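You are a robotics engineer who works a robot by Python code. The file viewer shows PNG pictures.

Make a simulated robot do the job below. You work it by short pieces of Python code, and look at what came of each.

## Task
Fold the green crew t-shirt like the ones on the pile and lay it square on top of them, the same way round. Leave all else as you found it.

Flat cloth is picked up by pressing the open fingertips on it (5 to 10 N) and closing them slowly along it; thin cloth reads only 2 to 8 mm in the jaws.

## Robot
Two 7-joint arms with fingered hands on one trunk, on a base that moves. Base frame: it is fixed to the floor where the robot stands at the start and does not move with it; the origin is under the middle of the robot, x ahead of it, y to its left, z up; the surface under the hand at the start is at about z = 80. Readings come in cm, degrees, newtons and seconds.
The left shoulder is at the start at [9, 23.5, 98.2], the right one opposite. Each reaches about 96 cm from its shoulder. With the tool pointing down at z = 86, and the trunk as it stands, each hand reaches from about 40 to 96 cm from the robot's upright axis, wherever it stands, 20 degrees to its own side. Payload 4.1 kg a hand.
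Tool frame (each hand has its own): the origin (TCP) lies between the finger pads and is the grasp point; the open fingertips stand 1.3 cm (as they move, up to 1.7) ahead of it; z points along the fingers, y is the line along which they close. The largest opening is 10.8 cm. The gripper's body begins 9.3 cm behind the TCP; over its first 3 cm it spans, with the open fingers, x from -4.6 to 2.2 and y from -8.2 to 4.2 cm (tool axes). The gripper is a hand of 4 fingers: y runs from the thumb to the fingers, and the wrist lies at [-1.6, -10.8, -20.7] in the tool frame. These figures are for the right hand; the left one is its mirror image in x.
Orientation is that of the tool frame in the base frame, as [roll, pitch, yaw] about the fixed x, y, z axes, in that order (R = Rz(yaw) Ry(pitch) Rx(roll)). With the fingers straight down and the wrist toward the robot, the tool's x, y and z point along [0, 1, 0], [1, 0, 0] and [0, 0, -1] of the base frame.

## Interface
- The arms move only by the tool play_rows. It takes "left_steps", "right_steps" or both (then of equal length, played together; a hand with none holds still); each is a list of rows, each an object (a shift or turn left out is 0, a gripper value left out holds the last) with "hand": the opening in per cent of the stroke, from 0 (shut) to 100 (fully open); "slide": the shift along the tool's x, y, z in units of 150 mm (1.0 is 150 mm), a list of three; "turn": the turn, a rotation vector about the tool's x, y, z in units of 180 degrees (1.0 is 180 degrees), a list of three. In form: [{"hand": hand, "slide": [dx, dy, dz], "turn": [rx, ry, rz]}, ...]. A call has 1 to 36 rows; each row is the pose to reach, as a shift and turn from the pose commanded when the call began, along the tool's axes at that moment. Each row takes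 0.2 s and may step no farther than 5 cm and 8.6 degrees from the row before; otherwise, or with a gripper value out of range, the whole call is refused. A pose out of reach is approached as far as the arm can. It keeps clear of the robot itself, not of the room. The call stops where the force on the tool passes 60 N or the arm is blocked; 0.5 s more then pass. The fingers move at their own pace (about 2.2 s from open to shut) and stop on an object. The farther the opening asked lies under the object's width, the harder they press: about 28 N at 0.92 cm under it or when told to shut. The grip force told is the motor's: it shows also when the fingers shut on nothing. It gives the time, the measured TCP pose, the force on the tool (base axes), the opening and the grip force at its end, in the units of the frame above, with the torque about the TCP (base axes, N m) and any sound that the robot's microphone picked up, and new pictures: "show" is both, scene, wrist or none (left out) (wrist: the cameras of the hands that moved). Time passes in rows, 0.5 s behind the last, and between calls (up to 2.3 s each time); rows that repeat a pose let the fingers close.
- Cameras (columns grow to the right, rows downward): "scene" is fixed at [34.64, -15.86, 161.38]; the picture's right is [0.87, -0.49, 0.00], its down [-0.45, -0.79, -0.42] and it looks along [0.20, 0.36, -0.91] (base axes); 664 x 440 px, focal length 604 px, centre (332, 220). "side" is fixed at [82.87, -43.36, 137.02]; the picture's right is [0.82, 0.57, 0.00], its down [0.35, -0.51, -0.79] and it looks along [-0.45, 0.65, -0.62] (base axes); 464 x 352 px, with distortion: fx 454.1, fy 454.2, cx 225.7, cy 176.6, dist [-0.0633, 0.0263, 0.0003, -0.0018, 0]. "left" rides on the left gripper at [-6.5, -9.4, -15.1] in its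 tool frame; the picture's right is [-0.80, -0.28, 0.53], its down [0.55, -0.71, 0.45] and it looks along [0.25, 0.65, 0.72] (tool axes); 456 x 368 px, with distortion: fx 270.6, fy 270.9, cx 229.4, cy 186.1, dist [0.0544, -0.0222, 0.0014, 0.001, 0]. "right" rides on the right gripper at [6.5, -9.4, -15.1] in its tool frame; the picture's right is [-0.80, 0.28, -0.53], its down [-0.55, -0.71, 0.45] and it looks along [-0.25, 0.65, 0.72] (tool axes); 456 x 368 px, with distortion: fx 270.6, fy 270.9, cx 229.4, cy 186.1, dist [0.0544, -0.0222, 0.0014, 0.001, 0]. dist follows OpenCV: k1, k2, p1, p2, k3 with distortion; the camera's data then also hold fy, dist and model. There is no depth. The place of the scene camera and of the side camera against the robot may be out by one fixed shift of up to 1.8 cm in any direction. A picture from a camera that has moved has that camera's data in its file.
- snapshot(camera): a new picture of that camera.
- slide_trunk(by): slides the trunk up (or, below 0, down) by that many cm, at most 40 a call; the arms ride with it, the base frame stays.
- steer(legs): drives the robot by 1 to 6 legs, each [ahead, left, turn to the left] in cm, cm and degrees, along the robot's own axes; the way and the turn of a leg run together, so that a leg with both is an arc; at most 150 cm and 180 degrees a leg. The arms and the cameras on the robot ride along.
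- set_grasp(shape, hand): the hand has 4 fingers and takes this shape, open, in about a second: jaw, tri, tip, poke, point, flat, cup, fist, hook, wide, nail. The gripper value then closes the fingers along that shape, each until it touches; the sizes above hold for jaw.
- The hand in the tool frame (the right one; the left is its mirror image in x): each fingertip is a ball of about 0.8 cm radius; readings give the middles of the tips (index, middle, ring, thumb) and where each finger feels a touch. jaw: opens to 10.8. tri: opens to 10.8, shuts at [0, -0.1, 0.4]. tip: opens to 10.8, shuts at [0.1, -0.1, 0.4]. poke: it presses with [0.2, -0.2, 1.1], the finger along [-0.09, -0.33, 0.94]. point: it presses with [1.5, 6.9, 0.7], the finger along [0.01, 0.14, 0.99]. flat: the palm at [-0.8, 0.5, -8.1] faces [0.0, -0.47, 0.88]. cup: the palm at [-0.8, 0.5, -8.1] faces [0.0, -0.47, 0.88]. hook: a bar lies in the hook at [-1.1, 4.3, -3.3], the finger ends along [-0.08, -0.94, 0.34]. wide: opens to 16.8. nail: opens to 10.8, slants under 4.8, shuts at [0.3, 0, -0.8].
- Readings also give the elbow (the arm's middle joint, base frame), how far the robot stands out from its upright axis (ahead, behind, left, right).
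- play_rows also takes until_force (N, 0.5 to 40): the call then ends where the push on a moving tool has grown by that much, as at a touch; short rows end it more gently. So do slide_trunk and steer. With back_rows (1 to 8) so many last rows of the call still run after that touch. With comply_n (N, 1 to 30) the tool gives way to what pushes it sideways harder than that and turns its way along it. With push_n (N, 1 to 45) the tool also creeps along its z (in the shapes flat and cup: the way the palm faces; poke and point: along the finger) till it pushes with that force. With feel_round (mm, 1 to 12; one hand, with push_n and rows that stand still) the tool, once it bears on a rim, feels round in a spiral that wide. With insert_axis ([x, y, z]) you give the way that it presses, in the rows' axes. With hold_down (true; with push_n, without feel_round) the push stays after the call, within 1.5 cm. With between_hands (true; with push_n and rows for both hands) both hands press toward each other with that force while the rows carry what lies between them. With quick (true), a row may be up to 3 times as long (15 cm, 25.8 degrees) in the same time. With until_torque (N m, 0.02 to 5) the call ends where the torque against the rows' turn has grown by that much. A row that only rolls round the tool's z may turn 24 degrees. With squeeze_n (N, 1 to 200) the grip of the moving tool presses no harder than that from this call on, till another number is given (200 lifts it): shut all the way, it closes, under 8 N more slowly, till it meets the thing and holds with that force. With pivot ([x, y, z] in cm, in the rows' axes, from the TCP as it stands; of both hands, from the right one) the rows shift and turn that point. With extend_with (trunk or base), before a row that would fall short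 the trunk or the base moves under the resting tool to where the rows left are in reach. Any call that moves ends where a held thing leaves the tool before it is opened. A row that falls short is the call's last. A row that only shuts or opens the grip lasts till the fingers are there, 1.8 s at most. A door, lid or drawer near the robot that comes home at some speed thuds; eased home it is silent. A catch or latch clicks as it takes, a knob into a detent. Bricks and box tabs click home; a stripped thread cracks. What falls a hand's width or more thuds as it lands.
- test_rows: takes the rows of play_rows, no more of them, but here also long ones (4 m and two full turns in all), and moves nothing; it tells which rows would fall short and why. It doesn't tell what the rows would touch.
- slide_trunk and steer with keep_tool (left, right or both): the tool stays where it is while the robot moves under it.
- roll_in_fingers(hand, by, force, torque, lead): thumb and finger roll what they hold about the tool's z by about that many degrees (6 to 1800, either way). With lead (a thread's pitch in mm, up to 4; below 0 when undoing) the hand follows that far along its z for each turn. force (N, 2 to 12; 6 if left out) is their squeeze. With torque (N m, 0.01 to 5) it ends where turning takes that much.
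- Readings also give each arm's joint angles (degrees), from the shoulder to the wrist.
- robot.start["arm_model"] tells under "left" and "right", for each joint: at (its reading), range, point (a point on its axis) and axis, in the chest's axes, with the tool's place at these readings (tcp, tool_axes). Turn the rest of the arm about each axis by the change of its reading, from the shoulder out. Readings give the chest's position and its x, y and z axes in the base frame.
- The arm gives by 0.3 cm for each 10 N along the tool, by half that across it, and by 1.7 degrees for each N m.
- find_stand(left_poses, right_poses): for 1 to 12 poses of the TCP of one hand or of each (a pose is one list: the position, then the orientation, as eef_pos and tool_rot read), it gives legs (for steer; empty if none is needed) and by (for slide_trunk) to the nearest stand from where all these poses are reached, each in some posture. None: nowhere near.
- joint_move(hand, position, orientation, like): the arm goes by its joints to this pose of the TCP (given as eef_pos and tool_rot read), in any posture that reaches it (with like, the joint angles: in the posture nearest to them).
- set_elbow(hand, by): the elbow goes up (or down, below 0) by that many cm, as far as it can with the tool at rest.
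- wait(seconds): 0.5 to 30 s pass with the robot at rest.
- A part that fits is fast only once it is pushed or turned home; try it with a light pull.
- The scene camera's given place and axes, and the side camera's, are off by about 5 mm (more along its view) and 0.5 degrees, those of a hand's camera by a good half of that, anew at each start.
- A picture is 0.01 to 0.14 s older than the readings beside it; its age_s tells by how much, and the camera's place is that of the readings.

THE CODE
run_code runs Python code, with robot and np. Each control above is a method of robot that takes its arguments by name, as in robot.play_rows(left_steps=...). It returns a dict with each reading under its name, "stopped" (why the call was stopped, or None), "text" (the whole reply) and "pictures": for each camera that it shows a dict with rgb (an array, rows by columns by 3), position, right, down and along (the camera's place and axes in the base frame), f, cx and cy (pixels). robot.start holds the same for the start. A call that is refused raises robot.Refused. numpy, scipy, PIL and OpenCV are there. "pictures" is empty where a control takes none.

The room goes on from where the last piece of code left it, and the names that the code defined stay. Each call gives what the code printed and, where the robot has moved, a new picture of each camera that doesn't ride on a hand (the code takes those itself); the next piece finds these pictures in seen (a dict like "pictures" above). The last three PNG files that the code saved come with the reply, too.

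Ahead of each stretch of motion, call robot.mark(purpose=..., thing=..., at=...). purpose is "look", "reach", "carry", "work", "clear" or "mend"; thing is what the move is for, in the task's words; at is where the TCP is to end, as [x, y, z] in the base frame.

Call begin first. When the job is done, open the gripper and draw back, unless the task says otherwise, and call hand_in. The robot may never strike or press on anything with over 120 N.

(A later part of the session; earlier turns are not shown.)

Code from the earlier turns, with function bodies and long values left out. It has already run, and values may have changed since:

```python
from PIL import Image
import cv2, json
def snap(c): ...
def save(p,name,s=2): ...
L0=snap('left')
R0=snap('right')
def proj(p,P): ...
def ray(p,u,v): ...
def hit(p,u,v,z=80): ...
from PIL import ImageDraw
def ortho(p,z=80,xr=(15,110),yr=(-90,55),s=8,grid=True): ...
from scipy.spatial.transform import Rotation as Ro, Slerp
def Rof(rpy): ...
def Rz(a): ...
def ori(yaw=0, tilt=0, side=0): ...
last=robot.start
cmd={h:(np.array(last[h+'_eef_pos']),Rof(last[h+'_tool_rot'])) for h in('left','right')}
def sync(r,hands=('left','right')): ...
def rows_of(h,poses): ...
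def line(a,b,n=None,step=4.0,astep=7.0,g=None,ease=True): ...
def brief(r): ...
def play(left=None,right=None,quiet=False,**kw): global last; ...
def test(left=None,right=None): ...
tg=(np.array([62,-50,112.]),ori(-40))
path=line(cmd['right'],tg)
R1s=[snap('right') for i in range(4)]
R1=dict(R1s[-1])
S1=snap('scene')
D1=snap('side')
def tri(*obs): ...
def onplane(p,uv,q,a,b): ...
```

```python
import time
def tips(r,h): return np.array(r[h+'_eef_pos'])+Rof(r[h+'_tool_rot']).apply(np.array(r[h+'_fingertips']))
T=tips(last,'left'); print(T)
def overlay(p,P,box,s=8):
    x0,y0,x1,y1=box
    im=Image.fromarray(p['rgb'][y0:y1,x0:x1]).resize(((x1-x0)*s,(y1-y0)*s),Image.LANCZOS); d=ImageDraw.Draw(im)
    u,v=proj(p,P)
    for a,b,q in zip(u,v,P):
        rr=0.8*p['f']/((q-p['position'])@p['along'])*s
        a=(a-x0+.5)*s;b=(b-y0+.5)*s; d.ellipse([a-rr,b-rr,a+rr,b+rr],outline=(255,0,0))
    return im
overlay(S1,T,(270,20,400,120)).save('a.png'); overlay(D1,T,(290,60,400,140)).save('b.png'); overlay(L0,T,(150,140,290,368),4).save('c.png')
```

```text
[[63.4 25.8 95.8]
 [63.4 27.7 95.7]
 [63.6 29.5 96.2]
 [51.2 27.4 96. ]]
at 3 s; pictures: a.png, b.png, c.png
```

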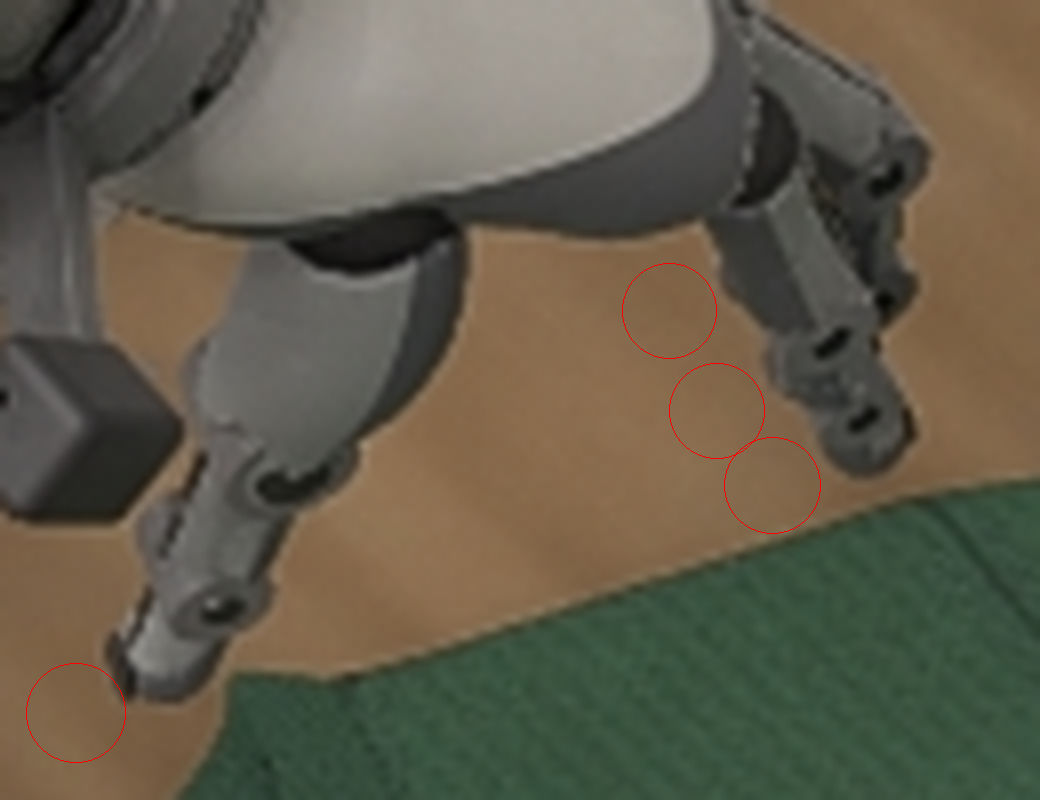

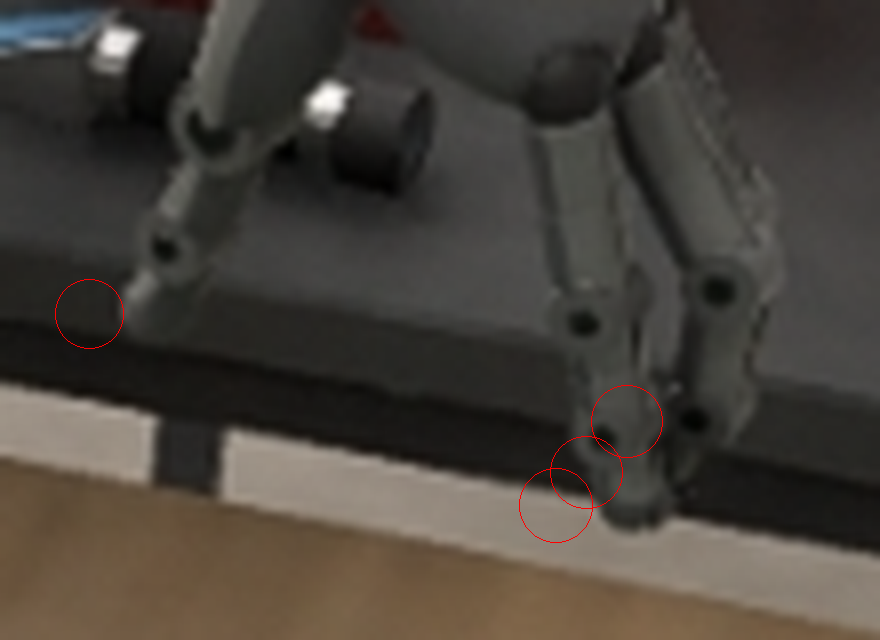

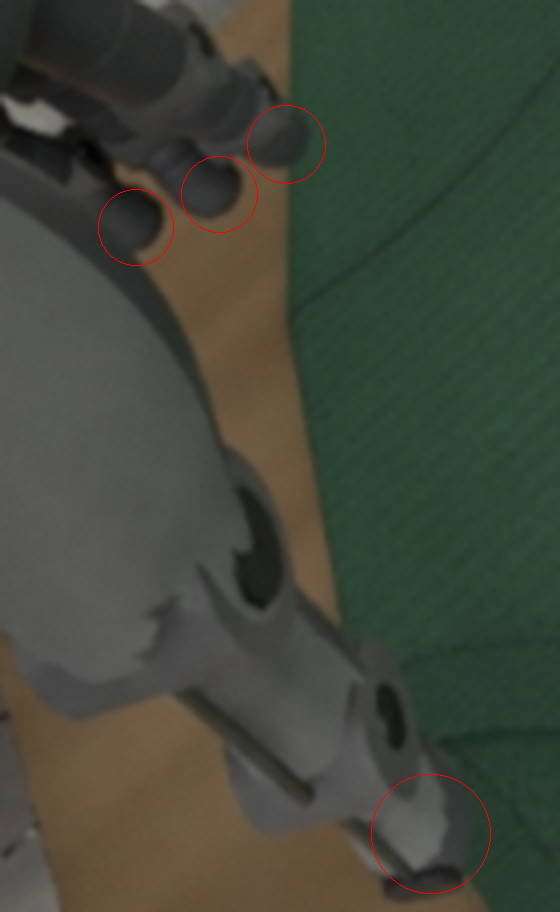

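```python
from scipy.optimize import least_squares
def adj(p,dp,dr):
    q=dict(p); R=Ro.from_rotvec(np.radians(dr)); q['position']=p['position']+dp
    for k in('right','down','along'): q[k]=R.apply(p[k])
    return q
fix=[('S',T[0],(270+866/8-.5,20+428/8-.5)),('S',T[3],(270+168/8-.5,20+655/8-.5)),
     ('D',T[0],(290+632/8-.5,60+495/8-.5)),('D',T[3],(290+160/8-.5,60+308/8-.5)),
     ('L',T[0],(150+277/4-.5,140+137/4-.5)),('L',T[1],(150+210/4-.5,140+187/4-.5)),('L',T[2],(150+130/4-.5,140+220/4-.5))]
lm=[dict(S=(505,157.3),D=(415,268.3),L=(319,100.5)),dict(S=(387,82),D=(403.7,183),L=(222.3,219)),dict(S=(408.5,192),D=(329.4,222),L=(374,185)),
    dict(S=(249.6,376),D=(144.6,194.6)),dict(S=(222.5,159),D=(274.5,137.5)),dict(S=(298.7,104),D=(342.5,152.5)),dict(S=(311,271),D=(229.7,196.5))]
def cams(x): return dict(S=adj(S1,x[0:3]+x[3:6],x[6:9]),D=adj(D1,x[0:3]+x[9:12],x[12:15]),L=adj(L0,x[15:18],x[18:21]))
def res(x):
    c=cams(x); o=list(x[0:3]/1.2)+list(x[3:6]/.35)+list(x[6:9]/.35)+list(x[9:12]/.35)+list(x[12:15]/.35)+list(x[15:18]/.2)+list(x[18:21]/.2)+[(x[21]-80.3)/0.6]
    for k,P,uv in fix: o+=list((np.array(proj(c[k],P))-uv)/1.0)
    for i,l in enumerate(lm):
        P=[x[22+2*i],x[23+2*i],x[21]]
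        for k,uv in l.items(): o+=list((np.array(proj(c[k],P))-uv)/0.8)
    return np.array(o)
x0=np.r_[np.zeros(21),80.3,np.concatenate([hit(S1,*l['S'])[:2] for l in lm])]
sol=least_squares(res,x0); X=sol.x
np.set_printoptions(precision=2)
print(X[:22],'\n',X[22:].reshape(-1,2),np.abs(sol.fun).max())
def cs(p): return adj(p,X[0:3]+X[3:6],X[6:9])
def cd(p): return adj(p,X[0:3]+X[9:12],X[12:15])
LM=X[22:].reshape(-1,2); O=(LM[0]+LM[3])/2; d=LM[0]-LM[3]; TH=np.degrees(np.arctan2(d[1],d[0])); print(O,TH,np.linalg.norm(d))
```

```text
[-1.21 -0.3  -0.7  -0.06  0.14 -0.1   0.18  0.06  0.41 -0.04 -0.16  0.04  0.05  0.29 -0.   -0.17 -0.05 -0.1  -0.03  0.11 -0.05 80.39] 
 [[79.37 12.64]
 [70.93 33.59]
 [63.32 14.79]
 [30.82  1.92]
 [41.43 33.41]
 [56.42 36.72]
 [44.66 10.76]] 1.1662467836433053
[55.1   7.28] 12.452359012671836 49.719878407774004
at 3 s; pictures: none, as the robot has not moved
```

```python
TH=12.3; O=np.array([55.1,7.3]); ZT=80.2
U=np.array([np.cos(np.radians(TH)),np.sin(np.radians(TH)),0]); V=np.array([-U[1],U[0],0])
def W(u,v,h=0): return np.array([O[0],O[1],ZT])+u*U+v*V+np.array([0,0,h])
def UV(P): d=np.asarray(P,float)-W(0,0); return np.array([d@U,d@V,d[2]])
def top(ps,h=0.2,ur=(-42,42),vr=(-55,42),s=11,grid=10,pts=()):
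    if isinstance(ps,dict): ps=[ps]
    us=ur[1]-np.arange(int((ur[1]-ur[0])*s))/s; vs=vr[1]-np.arange(int((vr[1]-vr[0])*s))/s
    A,B=np.meshgrid(us,vs,indexing='ij'); P=W(0,0,h)+A[...,None]*U+B[...,None]*V
    out=np.zeros(A.shape+(3,),'u1')
    for p in ps[::-1]:
        u,v=proj(p,P); im=cv2.remap(p['rgb'],u.astype('f4'),v.astype('f4'),cv2.INTER_CUBIC)
        m=(u>=0)&(v>=0)&(u<p['rgb'].shape[1]-1)&(v<p['rgb'].shape[0]-1); out[m]=im[m]
    im=Image.fromarray(out); d=ImageDraw.Draw(im,'RGBA')
    if grid:
        for x in range(int(np.ceil(ur[0]/grid))*grid,int(ur[1])+1,grid):
            r=(ur[1]-x)*s; d.line([(0,r),(im.width,r)],fill=(255,255,255,60)); d.text((2,r),str(x),fill=(255,255,0,255))
        for y in range(int(np.ceil(vr[0]/grid))*grid,int(vr[1])+1,grid):
            c=(vr[1]-y)*s; d.line([(c,0),(c,im.height)],fill=(255,255,255,60)); d.text((c+2,2),str(y),fill=(255,255,0,255))
    if len(pts): d.line([((vr[1]-q[1])*s,(ur[1]-q[0])*s) for q in list(pts)+[pts[0]]],fill=(255,0,0,200))
    return np.array(im)
save(top([cs(S1),cd(D1),R0]),'a.png',1); save(top([R0,L0]),'b.png',1)
PILE=np.array([UV(hit(R1,10+a/4,80+b/4,84.7)) for a,b in((84,372),(590,928),(985,450),(655,85))]); print(PILE)
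save(top(R1,h=4.5,ur=(-20,42),vr=(-102,-40),s=14,grid=5,pts=PILE),'c.png',1)
```

```text
[[ 16.58 -52.6    4.5 ]
 [ -8.89 -61.2    4.5 ]
 [  2.64 -91.95   4.5 ]
 [ 29.04 -82.52   4.5 ]]
at 3 s; pictures: a.png, b.png, c.png
```

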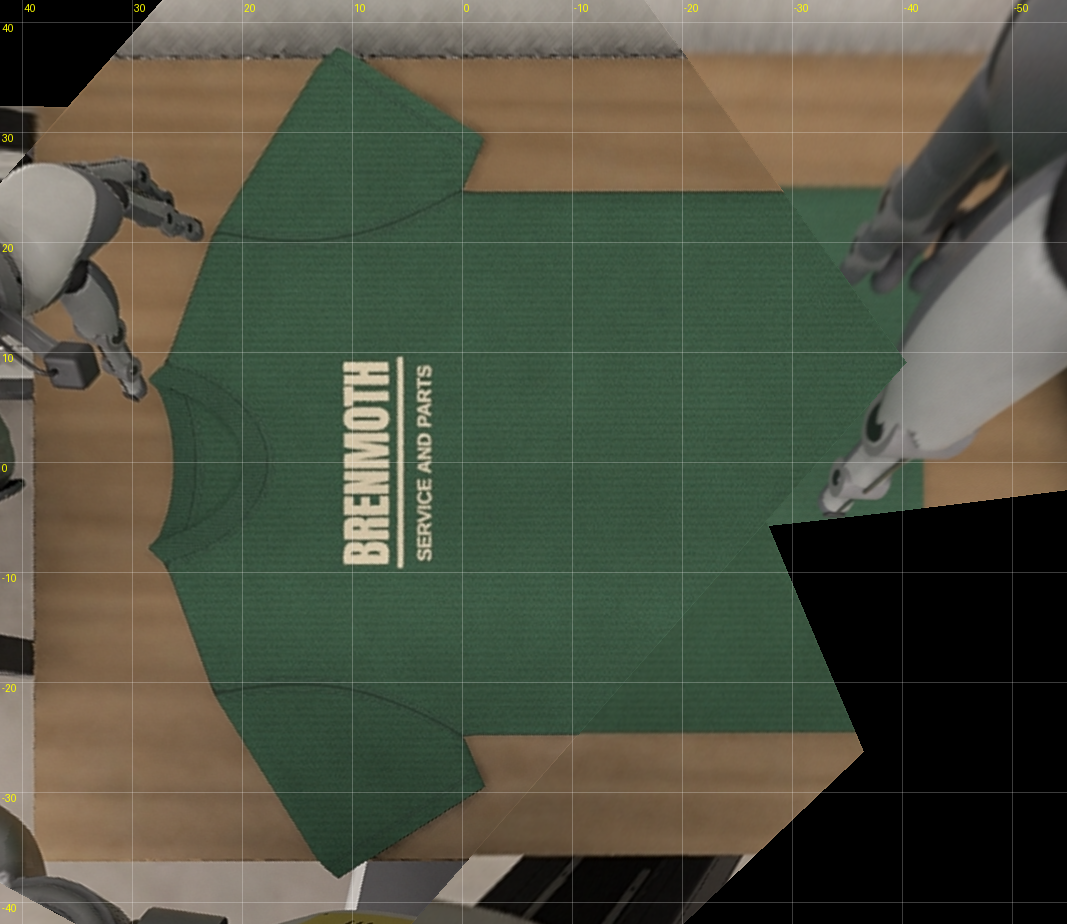

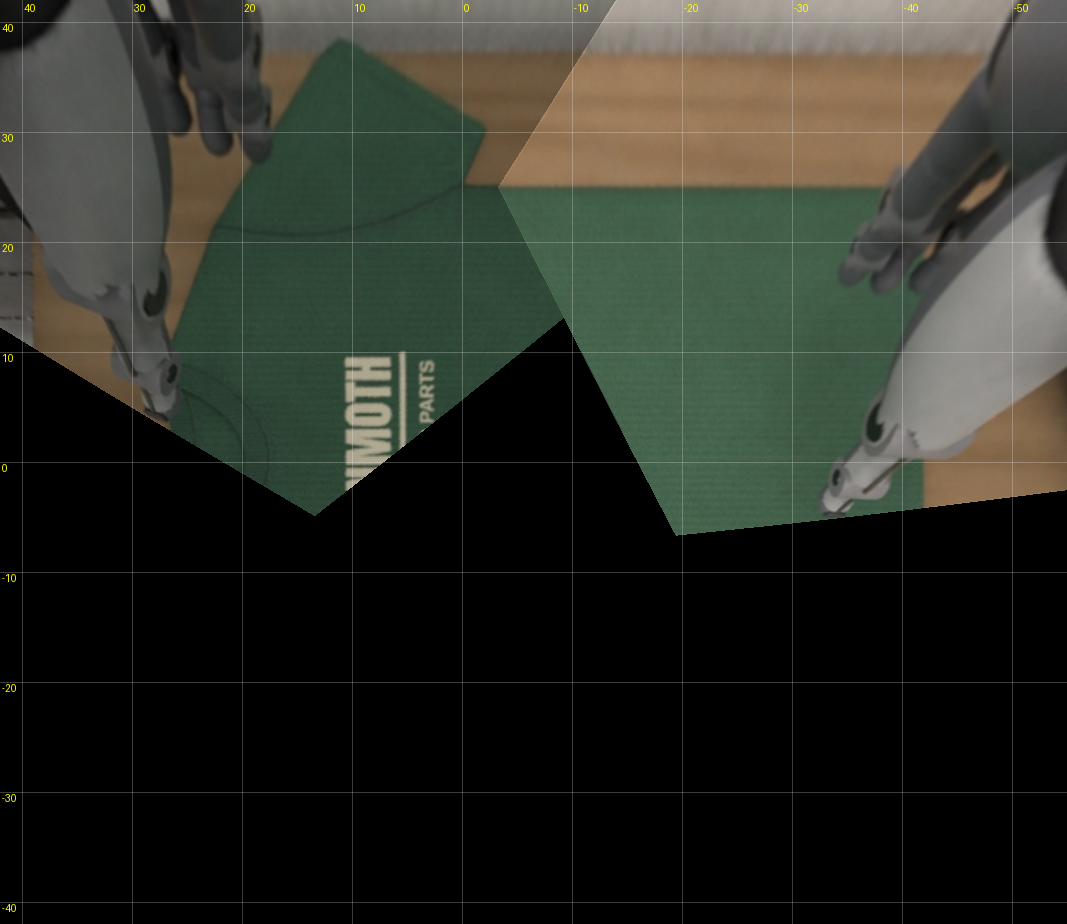

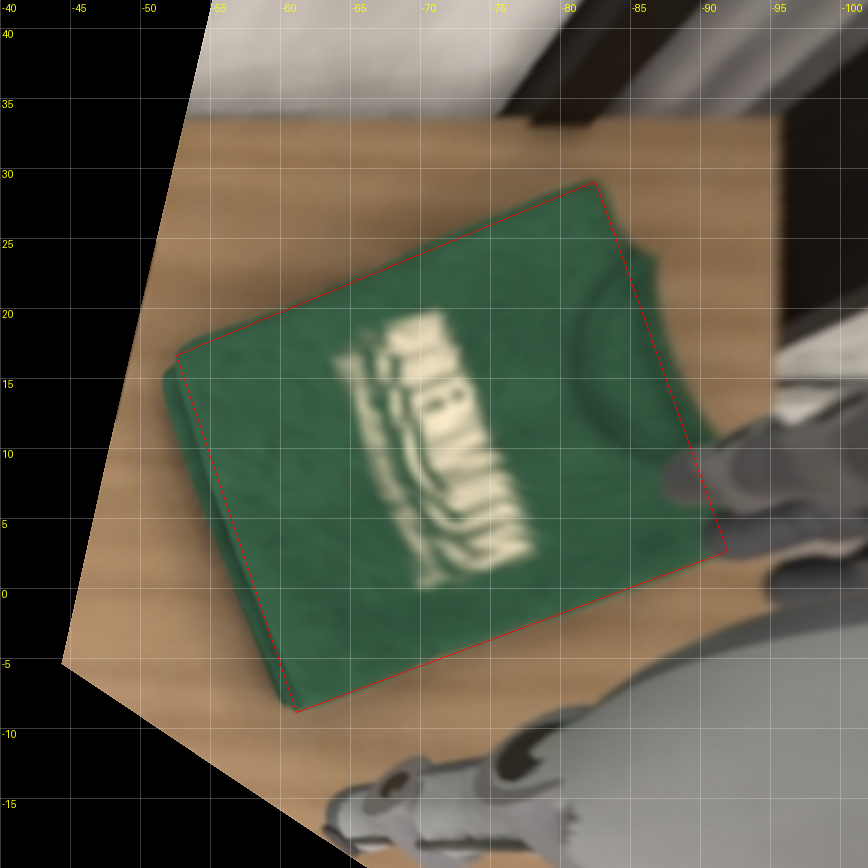

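```python
AM=robot.start['arm_model']
def fk(h,q):
    m=AM[h]; R=np.eye(3); t=np.zeros(3); pts=[]; axs=[]
    for i in range(7):
        a=np.array(m['axis'][i]);a/=np.linalg.norm(a);p=np.array(m['point'][i])
        pts.append(R@p+t); axs.append(R@a)
        Ri=Ro.from_rotvec(a*np.radians(q[i]-m['at'][i])).as_matrix()
        t=R@(p-Ri@p)+t; R=R@Ri
    return R@np.array(m['tcp'])+t, R@np.array(m['tool_axes']).T, np.array(pts),np.array(axs)
def ik(h,pose,chest,q0,heading=0,margin=0.02):
    Rc=Rz(heading); p=Rc.inv().apply(np.asarray(pose[0])-chest); Rt=(Rc.inv()*pose[1]).as_matrix()
    rg=np.array(AM[h]['range']); mid=rg.mean(1); half=(rg[:,1]-rg[:,0])/2
    q0=np.clip(q0,rg[:,0]+1.1,rg[:,1]-1.1)
    def f(q):
        a,R,_,_=fk(h,q)
        return np.r_[a-p,Ro.from_matrix(R@Rt.T).as_rotvec()*30,margin*10*((q-mid)/half)**3,(q-q0)*0.002]
    s=least_squares(f,q0,bounds=(rg[:,0]+1,rg[:,1]-1)); q=s.x
    return q,np.linalg.norm(s.fun[:6]),np.min(half-np.abs(q-mid)),Rc.apply(fk(h,q)[2][3])+chest
def chain(h,poses,chest,heading=0,q=None,verbose=True):
    q=np.array(last[h+'_joint angles']) if q is None else q; out=[]
    for p in poses:
        q,e,m,el=ik(h,p,np.array(chest,float),q,heading); out.append((round(e,1),round(m)))
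        if verbose: print(h,UV(p[0]),np.round(q),round(e,2),round(m),np.round(el))
    return q,out
vL,vR=20,-37.5
for dz in (0,12,24):
    for h,v in(('left',vL),('right',vR)):
        ps=[(W(14,v,1.3),ori(TH)),(W(-8,v,24),ori(TH)),(W(18,v,2.5),ori(TH,-15)),(W(-8,v,1.3),ori(TH)),(W(14,v,23),ori(TH,15)),(W(-6,v,3),ori(TH,25))]
        print(dz,h,chain(h,ps,[0.38,0,96.7+dz],verbose=False)[1])
def rpy(R): return [float(a) for a in R.as_euler('xyz',degrees=True)]
def pl(ps): return [[float(a) for a in p[0]]+rpy(p[1]) for p in ps]
mk=lambda v:[(W(14,v,1.3),ori(TH)),(W(-8,v,24),ori(TH)),(W(18,v,2.5),ori(TH,-15)),(W(-8,v,1.3),ori(TH)),(W(14,v,23),ori(TH,15)),(W(-6,v,3),ori(TH,25))]
r=robot.find_stand(left_poses=pl(mk(vL)),right_poses=pl(mk(vR))); print(r['text'])
```

```text
0 left [(np.float64(0.0), 22), (np.float64(0.4), 1), (np.float64(0.0), 31), (np.float64(8.7), 1), (np.float64(0.0), 21), (np.float64(6.1), 1)]
0 right [(np.float64(0.0), 8), (np.float64(0.0), 16), (np.float64(2.5), 1), (np.float64(0.0), 28), (np.float64(0.0), 9), (np.float64(0.0), 16)]
12 left [(np.float64(0.0), 25), (np.float64(6.3), 1), (np.float64(0.0), 34), (np.float64(0.9), 1), (np.float64(0.0), 2), (np.float64(3.6), 1)]
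12 right [(np.float64(0.0), 10), (np.float64(0.0), 22), (np.float64(2.2), 1), (np.float64(0.0), 29), (np.float64(0.0), 17), (np.float64(0.0), 15)]
24 left [(np.float64(0.0), 35), (np.float64(8.8), 1), (np.float64(0.0), 37), (np.float64(0.0), 3), (np.float64(0.0), 16), (np.float64(0.0), 9)]
24 right [(np.float64(0.0), 9), (np.float64(0.0), 28), (np.float64(2.9), 1), (np.float64(0.0), 32), (np.float64(0.0), 26), (np.float64(0.0), 7)]
legs: [[7.5, 0.0, 0.0], [0.0, 0.0, 15.0]]
by: 20.0
at 3 s; pictures: scene, side
```

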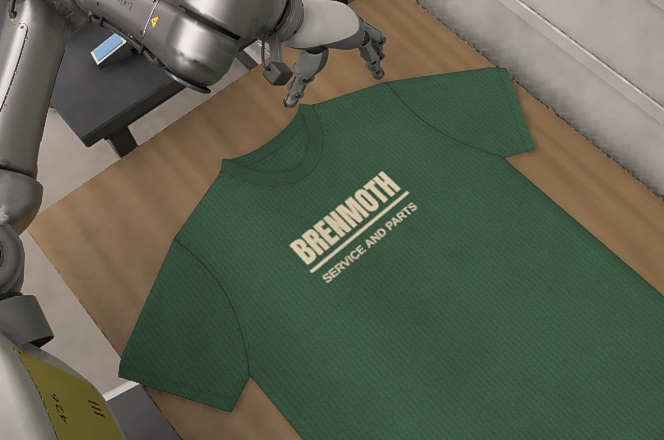

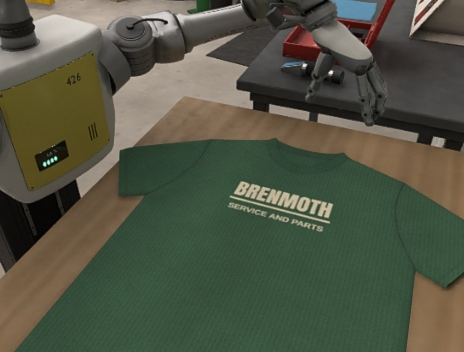

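```python
def dense(keys,step=8,astep=15):
    out=[keys[0]]
    for a,b in zip(keys[:-1],keys[1:]): out+=line(a,b,step=step,astep=astep)
    return out
print(UV([-.38,-.25,ZT]))
mk=lambda v:[(W(14,v,8),ori(TH)),(W(14,v,1.3),ori(TH)),(W(-6,v,24),ori(TH)),(W(17,v,2.5),ori(TH,-10)),(W(-9,v,1.3),ori(TH)),(W(14,v,23),ori(TH,15)),(W(-6,v,3),ori(TH,25))]
for us in(-56,-60):
  for dz in (8,16,24,32):
    c=W(us,-9); c[2]=96.7+dz; c+=0.76*U
    o=[]
    for h,v in(('left',vL),('right',vR)):
        e=np.array(chain(h,dense(mk(v)),c,TH,verbose=False)[1]); o.append((float(e[:,0].max()),float(e[:,1].min())))
    print(us,dz,o)
c=W(-58,-9); c[2]=96.7+20
chain('left',dense(mk(vL),12),c,TH); chain('right',dense(mk(vR),12),c,TH);
```

```text
[-55.81   4.44   0.  ]
-56 8 [(3.2, 1.0), (0.5, 1.0)]
-56 16 [(1.4, 1.0), (0.0, 1.0)]
-56 24 [(2.0, 1.0), (0.0, 1.0)]
-56 32 [(0.1, 1.0), (0.4, 1.0)]
-60 8 [(0.0, 1.0), (0.0, 3.0)]
-60 16 [(0.0, 3.0), (0.0, 1.0)]
-60 24 [(0.0, 2.0), (0.0, 1.0)]
-60 32 [(0.0, 4.0), (0.5, 1.0)]
left [14. 20.  8.] [ 52.  58. -57. 102.  44. -66.  58.] 0.0 42 [ 22.  43. 108.]
left [14.  20.   1.3] [ 48.  55. -60.  97.  38. -60.  60.] 0.0 47 [ 22.  42. 105.]
left [ 7.33 20.    8.87] [ 49.  66. -59. 116.  42. -67.  67.] 0.0 28 [ 18.  46. 110.]
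left [ 0.67 20.   16.43] [ 53.  77. -57. 132.  49. -72.  73.] 0.0 12 [ 14.  48. 116.]
left [-6. 20. 24.] [ 39.  71. -23. 143.  60. -96.  67.] 0.03 1 [ 13.  48. 111.]
left [ 1.67 20.   16.83] [ 46.  69. -42. 128.  53. -83.  64.] 0.0 16 [ 16.  47. 111.]
left [ 9.33 20.    9.67] [ 52.  61. -54. 109.  52. -73.  58.] 0.0 35 [ 21.  44. 109.]
left [17.  20.   2.5] [ 57.  50. -61.  84.  55. -65.  48.] 0.0 50 [ 27.  39. 107.]
left [ 8.33 20.    2.1 ] [ 48.  60. -61. 107.  45. -66.  62.] 0.0 37 [ 20.  44. 107.]
left [-0.33 20.    1.7 ] [ 39.  68. -61. 124.  33. -67.  73.] 0.0 20 [ 14.  47. 107.]
left [-9.  20.   1.3] [ 27.  74. -61. 138.  18. -69.  81.] 0.0 6 [  7.  48. 107.]
left [-1.33 20.    8.53] [ 38.  74. -58. 133.  28. -69.  78.] 0.0 11 [ 11.  48. 110.]
left [ 6.33 20.   15.77] [ 49.  72. -56. 125.  35. -68.  73.] 0.0 19 [ 15.  47. 113.]
left [14. 20. 23.] [ 60.  69. -57. 114.  40. -65.  67.] 0.0 30 [ 20.  46. 115.]
left [ 7.33 20.   16.33] [ 46.  72. -56. 126.  22. -64.  78.] 0.0 18 [ 14.  47. 111.]
left [ 0.67 20.    9.67] [ 30.  72. -56. 132.   2. -64.  85.] 0.0 12 [  9.  47. 106.]
left [-6. 20.  3.] [ 13.  68. -55. 132. -20. -61.  90.] 0.0 12 [  2.  46. 101.]
right [ 14.  -37.5   8. ] [  66.   62.  -67.   83. -117.   55. -137.] 0.0 35 [ 46. -56. 115.]
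right [ 14.  -37.5   1.3] [  68.   60.  -79.   80. -119.   45. -131.] 0.0 41 [ 47. -54. 115.]
right [  7.33 -37.5    8.87] [  74.   71.  -81.   99. -118.   51. -123.] 0.0 45 [ 44. -59. 121.]
right [  0.67 -37.5   16.43] [  81.   81.  -80.  113. -114.   58. -120.] 0.0 31 [ 40. -62. 126.]
right [ -6.  -37.5  24. ] [  87.   90.  -76.  124. -105.   65. -120.] 0.0 20 [ 35. -65. 129.]
right [  1.67 -37.5   16.83] [  82.   79.  -81.  108. -108.   59. -125.] 0.0 36 [ 41. -61. 126.]
right [  9.33 -37.5    9.67] [  79.   67.  -85.   88. -105.   53. -134.] 0.0 38 [ 46. -56. 122.]
right [ 17.  -37.5   2.5] [  74.   53.  -85.   62.  -97.   49. -151.] 0.0 21 [ 49. -49. 116.]
right [  8.33 -37.5    2.1 ] [  73.   64.  -88.   88. -112.   47. -129.] 0.0 43 [ 46. -56. 118.]
right [ -0.33 -37.5    1.7 ] [  68.   73.  -84.  109. -128.   51. -112.] 0.0 35 [ 43. -60. 119.]
right [ -9.  -37.5   1.3] [  57.   79.  -76.  127. -142.   59. -101.] 0.0 17 [ 38. -65. 117.]
right [ -1.33 -37.5    8.53] [  65.   79.  -73.  120. -133.   58. -108.] 0.0 24 [ 40. -63. 120.]
right [  6.33 -37.5   15.77] [  74.   77.  -74.  110. -127.   55. -116.] 0.0 34 [ 41. -61. 123.]
right [ 14.  -37.5  23. ] [  84.   74.  -77.   97. -121.   51. -123.] 0.0 43 [ 43. -59. 126.]
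right [  7.33 -37.5   16.33] [  73.   78.  -73.  114. -139.   54. -106.] 0.0 25 [ 41. -62. 123.]
right [  0.67 -37.5    9.67] [  53.   79.  -62.  128. -157.   61.  -98.] 0.0 7 [ 38. -65. 116.]
right [ -6.  -37.5   3. ] [  -4.   39.   -1.  132. -163.   62. -151.] 0.02 1 [ 18. -59.  87.]
at 3 s; pictures: none, as the robot has not moved
```

```python
mk=lambda v:[(W(14,v,8),ori(TH)),(W(14,v,1.3),ori(TH)),(W(-7,v,24),ori(TH)),(W(17,v,2.5),ori(TH,-10)),(W(-9,v,1.3),ori(TH)),(W(14,v,23),ori(TH,10)),(W(-6,v,3),ori(TH,22))]
def chain2(h,poses,chest,heading,q=None):
    q=np.array(last[h+'_joint angles']) if q is None else q; E=0;M=99
    for p in poses:
        q,e,m,el=ik(h,p,np.array(chest,float),q,heading,margin=0.05); E=max(E,e);M=min(M,m)
    return round(float(E),1),round(float(M))
t0=time.time()
for us in(-58,-62):
 for vs in(-9,-17):
  for dz in (14,24,34):
    c=W(us,vs); c[2]=96.7+dz; c+=0.76*U
    print(us,vs,dz,[chain2(h,dense(mk(v),12),c,TH) for h,v in(('left',vL),('right',vR))])
print(time.time()-t0)
```

```text
-58 -9 14 [(0.4, 1), (0.0, 6)]
-58 -9 24 [(1.1, 1), (0.1, 1)]
-58 -9 34 [(0.0, 1), (0.4, 1)]
-58 -17 14 [(0.0, 4), (0.2, 1)]
-58 -17 24 [(0.0, 2), (2.9, 1)]
-58 -17 34 [(0.0, 5), (3.7, 1)]
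-62 -9 14 [(0.0, 5), (0.0, 7)]
-62 -9 24 [(0.0, 3), (0.1, 1)]
-62 -9 34 [(0.0, 7), (0.4, 1)]
-62 -17 14 [(0.0, 10), (0.0, 2)]
-62 -17 24 [(0.0, 8), (2.9, 1)]
-62 -17 34 [(0.0, 11), (3.6, 1)]
24.674854040145874
at 3 s; pictures: none, as the robot has not moved
```

```python
def goto(u,v,hd,**kw):
    global last
    x,y,h=last['robot x, y, heading']; d=W(u,v)-np.array([x,y,ZT]); t=TH+hd-h
    k=1 if abs(t)<1e-3 else np.radians(t/2)/np.sin(np.radians(t/2))
    l=Rz(-(h+t/2)).apply(d)*k
    r=robot.steer(legs=[[float(l[0]),float(l[1]),float(t)]],**kw); last=r; sync(r); brief(r)
    x,y,h=r['robot x, y, heading']; print('stand',UV([x,y,ZT]),h-TH); return r
robot.mark(purpose='reach',thing='green t-shirt, far side',at=[float(a) for a in W(14,vL,1.3)])
r=goto(-61.5,-12,0)
r=robot.slide_trunk(by=14,keep_tool='both'); last=r; sync(r); print(r['text'])
```

```text
t 5.1 stopped: None
left [48.4, 20.48, 96.2] [-179.9, 0.0, 102.1] F [0.6, 0.0, 0.3] w 10.76 g 0.1 J [69.5, 75.4, -36.3, 130.9, 76.2, -95.1, 67.7] elb [16.13, 42.9, 102.35]
right [69.13, -53.63, 112.0] [179.9, -0.3, 62.2] F [0.5, -0.8, -0.6] w 10.77 g 0.1 J [93.7, 81.0, -44.1, 70.5, -116.5, 107.9, -140.6] elb [36.52, -64.4, 112.17]
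stand [-61.12 -12.31   0.  ] -0.20000000000000107
clock: 7.7
left_eef_pos: [48.4, 20.51, 96.19]
left_tool_rot: [-179.9, 0.1, 102.1]
left_contact_force: [-0.3, -0.1, -0.3]
left_ft_torque: [0.0, -0.02, -0.01]
left_width: 10.76
left_finger_force: 0.1
left_shape: jaw
left_fingertips: [[-0.85, 6.17, 0.35], [0.99, 6.18, 0.42], [2.85, 6.33, -0.06], [0.69, -6.08, 0.17]]
left_joint angles: [52.8, 73.8, -43.6, 136.7, 56.5, -85.4, 71.8]
left_elbow: [14.01, 43.93, 109.13]
right_eef_pos: [69.18, -53.47, 111.87]
right_tool_rot: [179.9, -0.3, 62.2]
right_contact_force: [-0.5, 0.5, 0.4]
right_ft_torque: [0.04, -0.01, 0.03]
right_width: 10.77
right_finger_force: 0.1
right_shape: jaw
right_fingertips: [[0.92, 6.1, 0.44], [-0.95, 6.21, 0.41], [-2.72, 6.2, -0.04], [-0.78, -6.16, 0.23]]
right_joint angles: [74.9, 87.8, -44.7, 86.7, -110.8, 94.2, -127.7]
right_elbow: [33.57, -69.07, 120.94]
trunk travel left (down, up): [-61.5, 32.5]
robot x, y, heading: [-2.0, -17.74, 12.1]
stands out: [68.5, 28.9, 63.6, 64.3]
chest position: [-1.54, -17.49, 110.56]
chest axes: [[0.9777, 0.2099, -0.0035], [-0.2099, 0.9777, 0.0005], [0.0035, 0.0002, 1.0]]
at 8 s; pictures: scene, side
```

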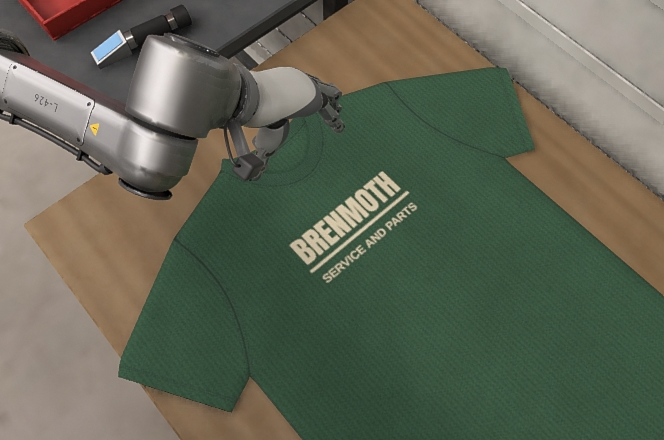

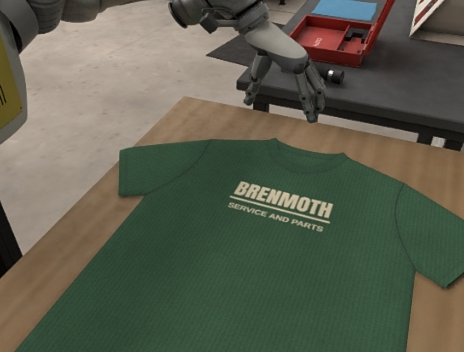

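```python
R2=snap('right'); save(R2,'r.png')
save(top(R2,h=4.5,ur=(-20,42),vr=(-102,-40),s=14,grid=5,pts=PILE),'c.png',1)
def smooth(a,b,n,g=None,via=None):
    pa,pb=np.asarray(a[0],float),np.asarray(b[0],float); sl=Slerp([0,1],Ro.concatenate([a[1],b[1]])); out=[]
    for i in range(1,n+1):
        t=i/n; s=0.5*t+0.5*(3*t*t-2*t**3)
        p=pa+(pb-pa)*s if via is None else (1-s)**2*pa+2*s*(1-s)*np.asarray(via,float)+s*s*pb
        out.append((p,sl(s),g))
    return out
gl=(W(14,vL,3.5),ori(TH)); gr=(W(14,vR,3.5),ori(TH))
pL=smooth(cmd['left'],gl,14,60,via=W(12,vL,14)); pR=smooth(cmd['right'],gr,14,60,via=W(13,-42,22))
print(test(pL,pR))
robot.mark(purpose='reach',thing='green t-shirt, far side',at=[float(a) for a in W(14,vL,1.3)])
r=play(pL,pR); print(r['left_fingertips'],r['right_fingertips'])
L2=snap('left');R3=snap('right'); save(np.hstack([L2['rgb'],R3['rgb']]),'l.png',1.6)
```

```text
every row is in reach
left fingertips at the last pose, as now bent (base frame): [[70.5, 30.3, 83.4], [70.2, 32.2, 83.4], [69.8, 34.0, 83.8], [58.3, 29.3, 83.6]]
right fingertips at the last pose, as now bent (base frame): [[82.4, -24.2, 83.4], [83.0, -26.0, 83.4], [83.3, -27.8, 83.8], [70.9, -28.4, 83.6]]
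t 11.7 stopped: None
left [64.44, 29.94, 84.03] [-179.9, 0.1, 102.1] F [0.2, 0.7, -0.6] w 6.4 g 0.0 J [52.1, 58.3, -51.7, 96.9, 47.8, -65.5, 50.6] elb [20.47, 39.56, 102.12]
right [76.79, -26.43, 83.62] [179.9, 0.0, 102.4] F [-0.1, 0.3, -0.6] w 6.42 g 0.0 J [62.4, 54.9, -53.9, 79.4, -122.6, 62.8, -141.5] elb [45.23, -56.37, 105.83]
[[-0.73, 3.94, 0.44], [1.0, 3.99, 0.39], [2.66, 4.07, -0.04], [0.4, -4.01, 0.41]] [[0.83, 3.91, 0.36], [-1.01, 3.92, 0.38], [-2.76, 4.02, 0.06], [-0.42, -4.08, 0.34]]
at 12 s; pictures: scene, side, r.png, c.png, l.png
```

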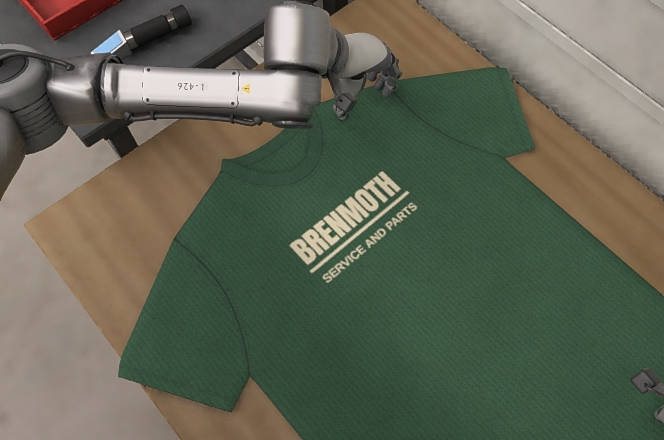

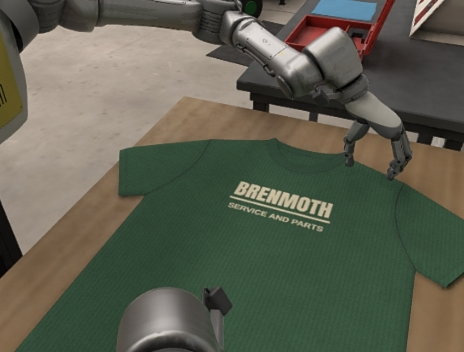

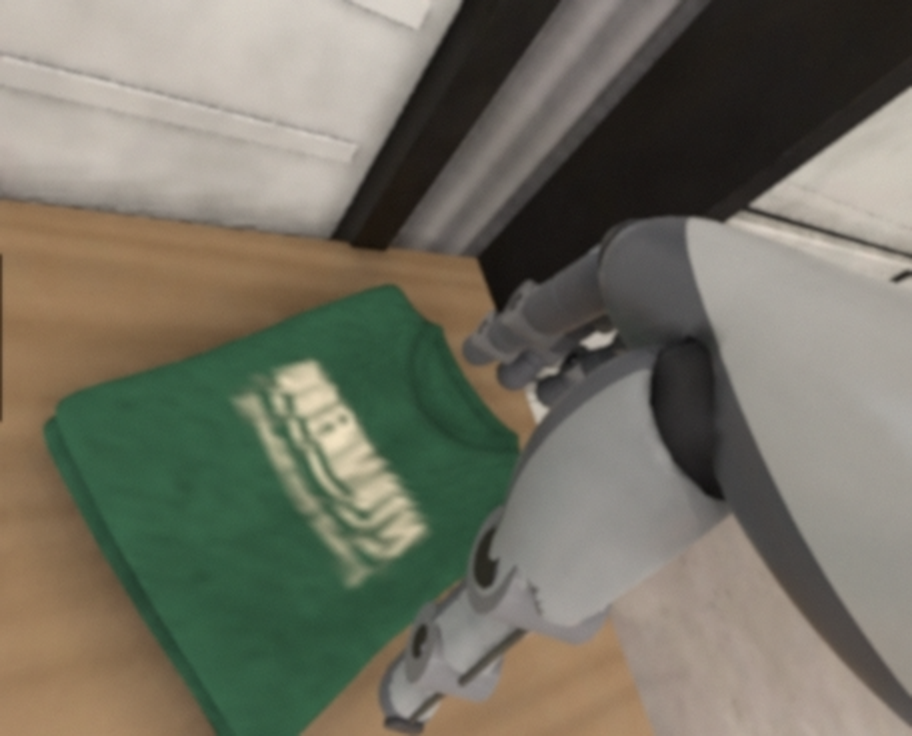

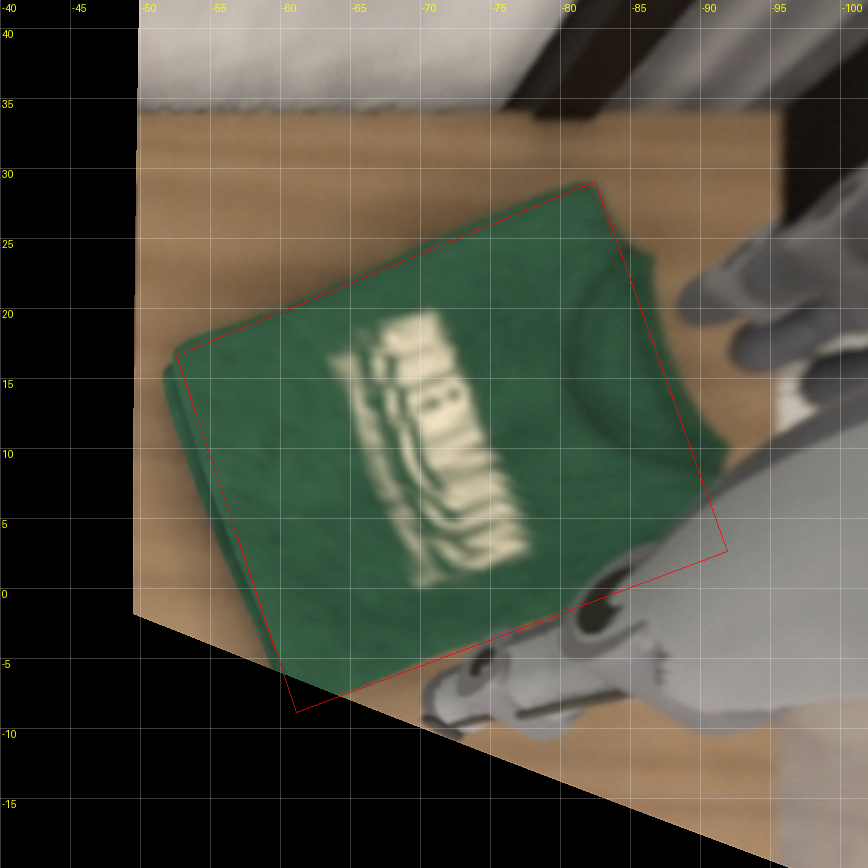

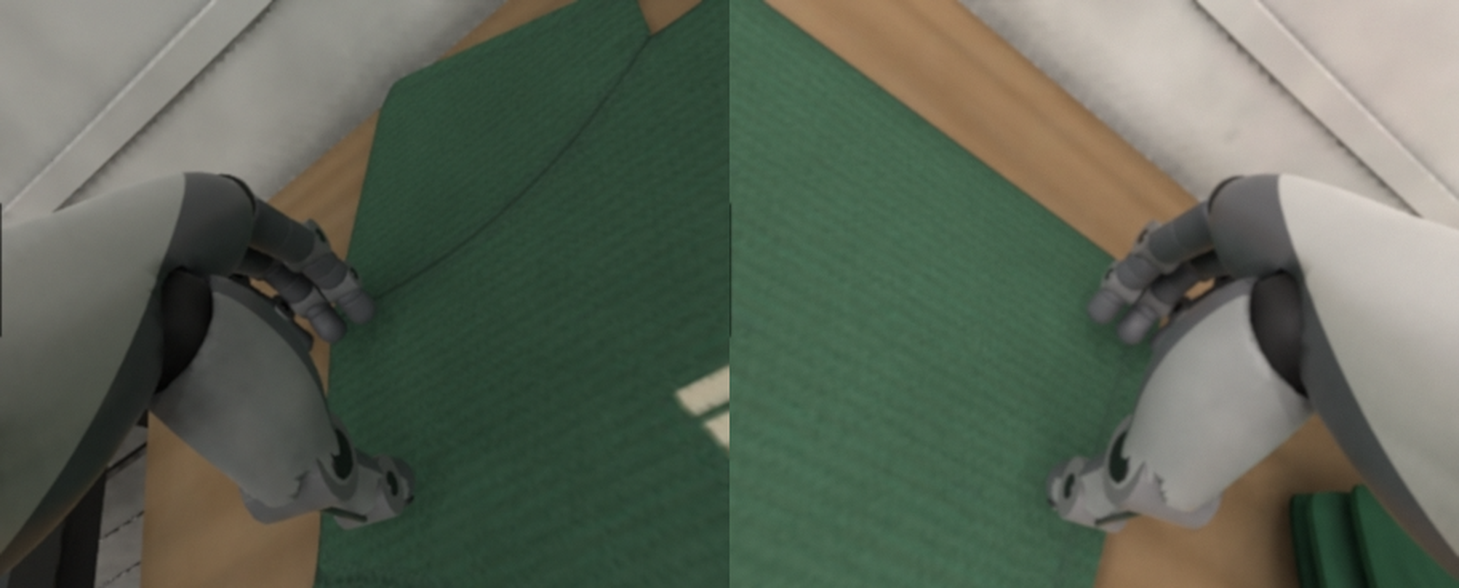

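```python
dn=lambda v:[(W(14,v,h),ori(TH),60) for h in (2.9,2.4,2.0,1.7,1.4,1.1,0.8)]
r=play(dn(vL),dn(vR),until_force=3)
print(r['text'][:300])
def pinch(hands=('left','right'),g0=60,n=12,F=7,**kw):
    a={h:[(cmd[h][0],cmd[h][1],g) for g in [g0]*4+list(np.linspace(g0,0,n+1)[1:])+[0]*2] for h in hands}
    return play(a.get('left'),a.get('right'),push_n=F,**kw)
if r['stopped']:
    r=pinch(); print(r['text'])
    save(np.hstack([snap('left')['rgb'],snap('right')['rgb']]),'l.png',1.6)
```

```text
t 13.9 stopped: stopped in row 7 (right hand): the force on the tool changed by as much as was asked; the commanded pose now lies on the row's line, as far along as the tool got
left [64.28, 29.83, 81.4] [180.0, 0.1, 102.1] F [0.0, 0.4, 1.1] w 6.43 g 0.1 J [50.1, 57.0, -52.2, 95.8, 45.5, -63.7, 50.9] elb [20.14, 39.23, 100.53]
right [76.62, -26.59, 81.37] [179.8, 0.0, 102.4] F [1.0, -1.5, 1.2] w 6.44 g 0.1 J [61.0, 54.2, -54.7, 78.9, -124.0, 60.8, -140.9] elb [44.87, -56.18, 104.89]
clock: 13.9
left_eef_pos: [64.28, 29.83, 81.4]
left_tool_rot: [180.0, 0.1, 102.1]
left_contact_force: [0.0, 0.4, 1.1]
left_ft_torque: [0.04, -0.01, -0.03]
left_width: 6.43
left_finger_force: 0.1
left_shape: jaw
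left_fingertips: [[-0.81, 4.0, 0.39], [1.0, 3.99, 0.39], [2.66, 4.07, -0.04], [0.4, -4.01
t 19.6 stopped: None
left [64.21, 30.0, 81.34] [179.7, 0.2, 102.1] F [-1.8, -0.5, 8.3] w 0.73 g 28.0 J [49.9, 56.7, -52.2, 95.4, 45.1, -63.3, 50.9] elb [20.27, 39.06, 100.5]
right [76.76, -26.28, 81.35] [179.7, -0.3, 102.5] F [-1.8, 2.2, 8.2] w 0.52 g 27.9 J [60.9, 54.0, -54.8, 78.5, -124.0, 60.3, -141.0] elb [44.89, -56.12, 104.65]
clock: 19.6
left_eef_pos: [64.21, 30.0, 81.34]
left_tool_rot: [179.7, 0.2, 102.1]
left_contact_force: [-1.8, -0.5, 8.3]
left_mean force: [0.41, 0.25, 6.4]
left_ft_torque: [-0.06, -0.1, 0.04]
left_width: 0.73
left_finger_force: 28.0
left_shape: jaw
left_fingertips: [[-0.88, 1.24, 0.37], [0.95, 0.98, 0.26], [2.66, 0.87, 0.0], [-0.23, -0.24, 0.0]]
left_joint angles: [49.9, 56.7, -52.2, 95.4, 45.1, -63.3, 50.9]
left_elbow: [20.27, 39.06, 100.5]
right_eef_pos: [76.76, -26.28, 81.35]
right_tool_rot: [179.7, -0.3, 102.5]
right_contact_force: [-1.8, 2.2, 8.2]
right_mean force: [0.37, 0.37, 6.47]
right_ft_torque: [0.02, -0.09, 0.04]
right_width: 0.52
right_finger_force: 27.9
right_shape: jaw
right_fingertips: [[0.45, 1.35, 0.38], [-1.1, 0.24, 0.01], [-2.73, 0.58, -0.01], [0.42, 0.43, -0.23]]
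right_joint angles: [60.9, 54.0, -54.8, 78.5, -124.0, 60.3, -141.0]
right_elbow: [44.89, -56.12, 104.65]
left joints allow a turn about the tool's z of: [100.0, -130.0]
right joints allow a turn about the tool's z of: [120.0, -20.0]
trunk travel left (down, up): [-61.5, 32.5]
robot x, y, heading: [-2.0, -17.73, 12.1]
stands out: [80.3, 28.9, 58.6, 55.4]
chest position: [-1.73, -17.4, 110.72]
chest axes: [[0.9776, 0.2102, -0.0027], [-0.2102, 0.9777, -0.0005], [0.0025, 0.0011, 1.0]]
at 20 s; pictures: scene, side, l.png
```

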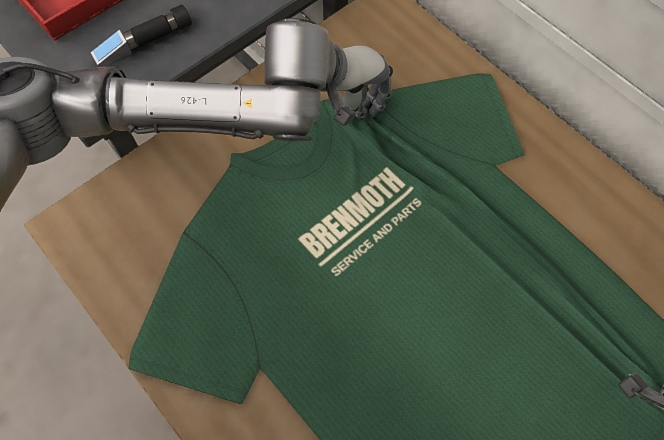

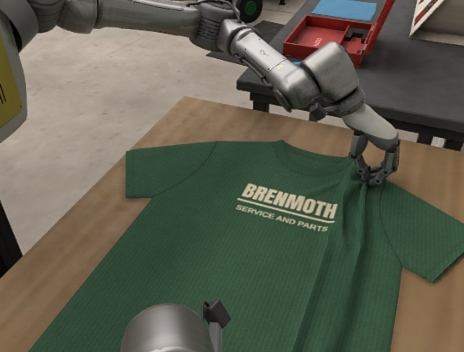

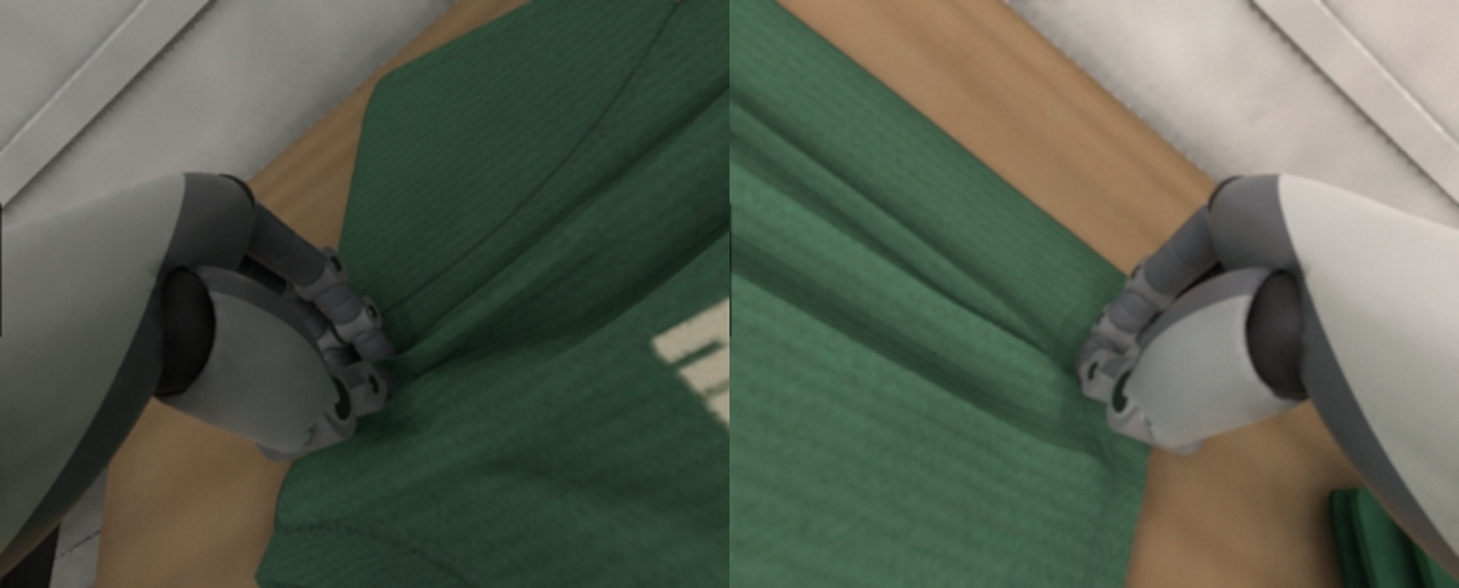

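```python
from scipy.interpolate import CubicSpline, PchipInterpolator
def curve(keys,n,ease=0.5):
    K=np.array(keys,float); s=np.r_[0,np.cumsum(np.linalg.norm(np.diff(K[:,:3],axis=0),axis=1)+1e-3)]; s/=s[-1]
    t=np.arange(1,n+1)/n; t=(1-ease)*t+ease*(3*t*t-2*t**3)
    return PchipInterpolator(s,K)(t)
def mkp(C,g=None,yaw=0): return [(W(c[0],c[1],c[2]),ori(TH+yaw,c[3]),g) for c in C]
def up(h,v,dv):
    a=UV(cmd[h][0])
    return mkp(curve([[*a,0],[13,v+dv*.4,5,0],[5,v+dv,16,0],[-7,v+dv,24,0]],18),0)
pL,pR=up('left',vL,.4),up('right',vR,-.4)
print(test(pL,pR))
robot.mark(purpose='work',thing='green t-shirt: fold the far side under',at=[float(a) for a in pL[-1][0]])
r=play(pL,pR)
def wr(name='l.png'):
    global Lc,Rc
    Lc=snap('left');Rc=snap('right'); save(np.hstack([Lc['rgb'],Rc['rgb']]),name,1.6)
wr(); save(snap('side'),'d.png',2.5); save(snap('scene'),'s.png',2)
```

```text
every row is in reach
left fingertips at the last pose, as now bent (base frame): [[45.4, 24.5, 103.5], [44.9, 26.6, 103.5], [44.3, 28.2, 103.8], [44.0, 25.2, 103.8]]
right fingertips at the last pose, as now bent (base frame): [[57.3, -30.2, 103.4], [56.8, -32.2, 103.8], [57.4, -33.7, 103.8], [56.8, -30.7, 104.1]]
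t 21.3 stopped: stopped in row 4 (right hand): the held thing left the tool; the commanded pose is now the measured one
left [64.18, 29.65, 82.98] [-179.6, -0.3, 102.8] F [-0.3, -0.5, 0.0] w 0.1 g 27.6 J [51.0, 57.6, -51.3, 97.3, 46.3, -66.4, 51.4] elb [20.27, 39.11, 101.63]
right [76.36, -26.75, 83.15] [-179.7, 0.3, 102.3] F [-0.3, -0.1, 0.3] w 0.01 g 18.8 J [62.3, 55.5, -54.8, 80.5, -122.9, 62.7, -140.5] elb [45.15, -56.72, 105.88]
at 22 s; pictures: scene, side, l.png, d.png, s.png
```

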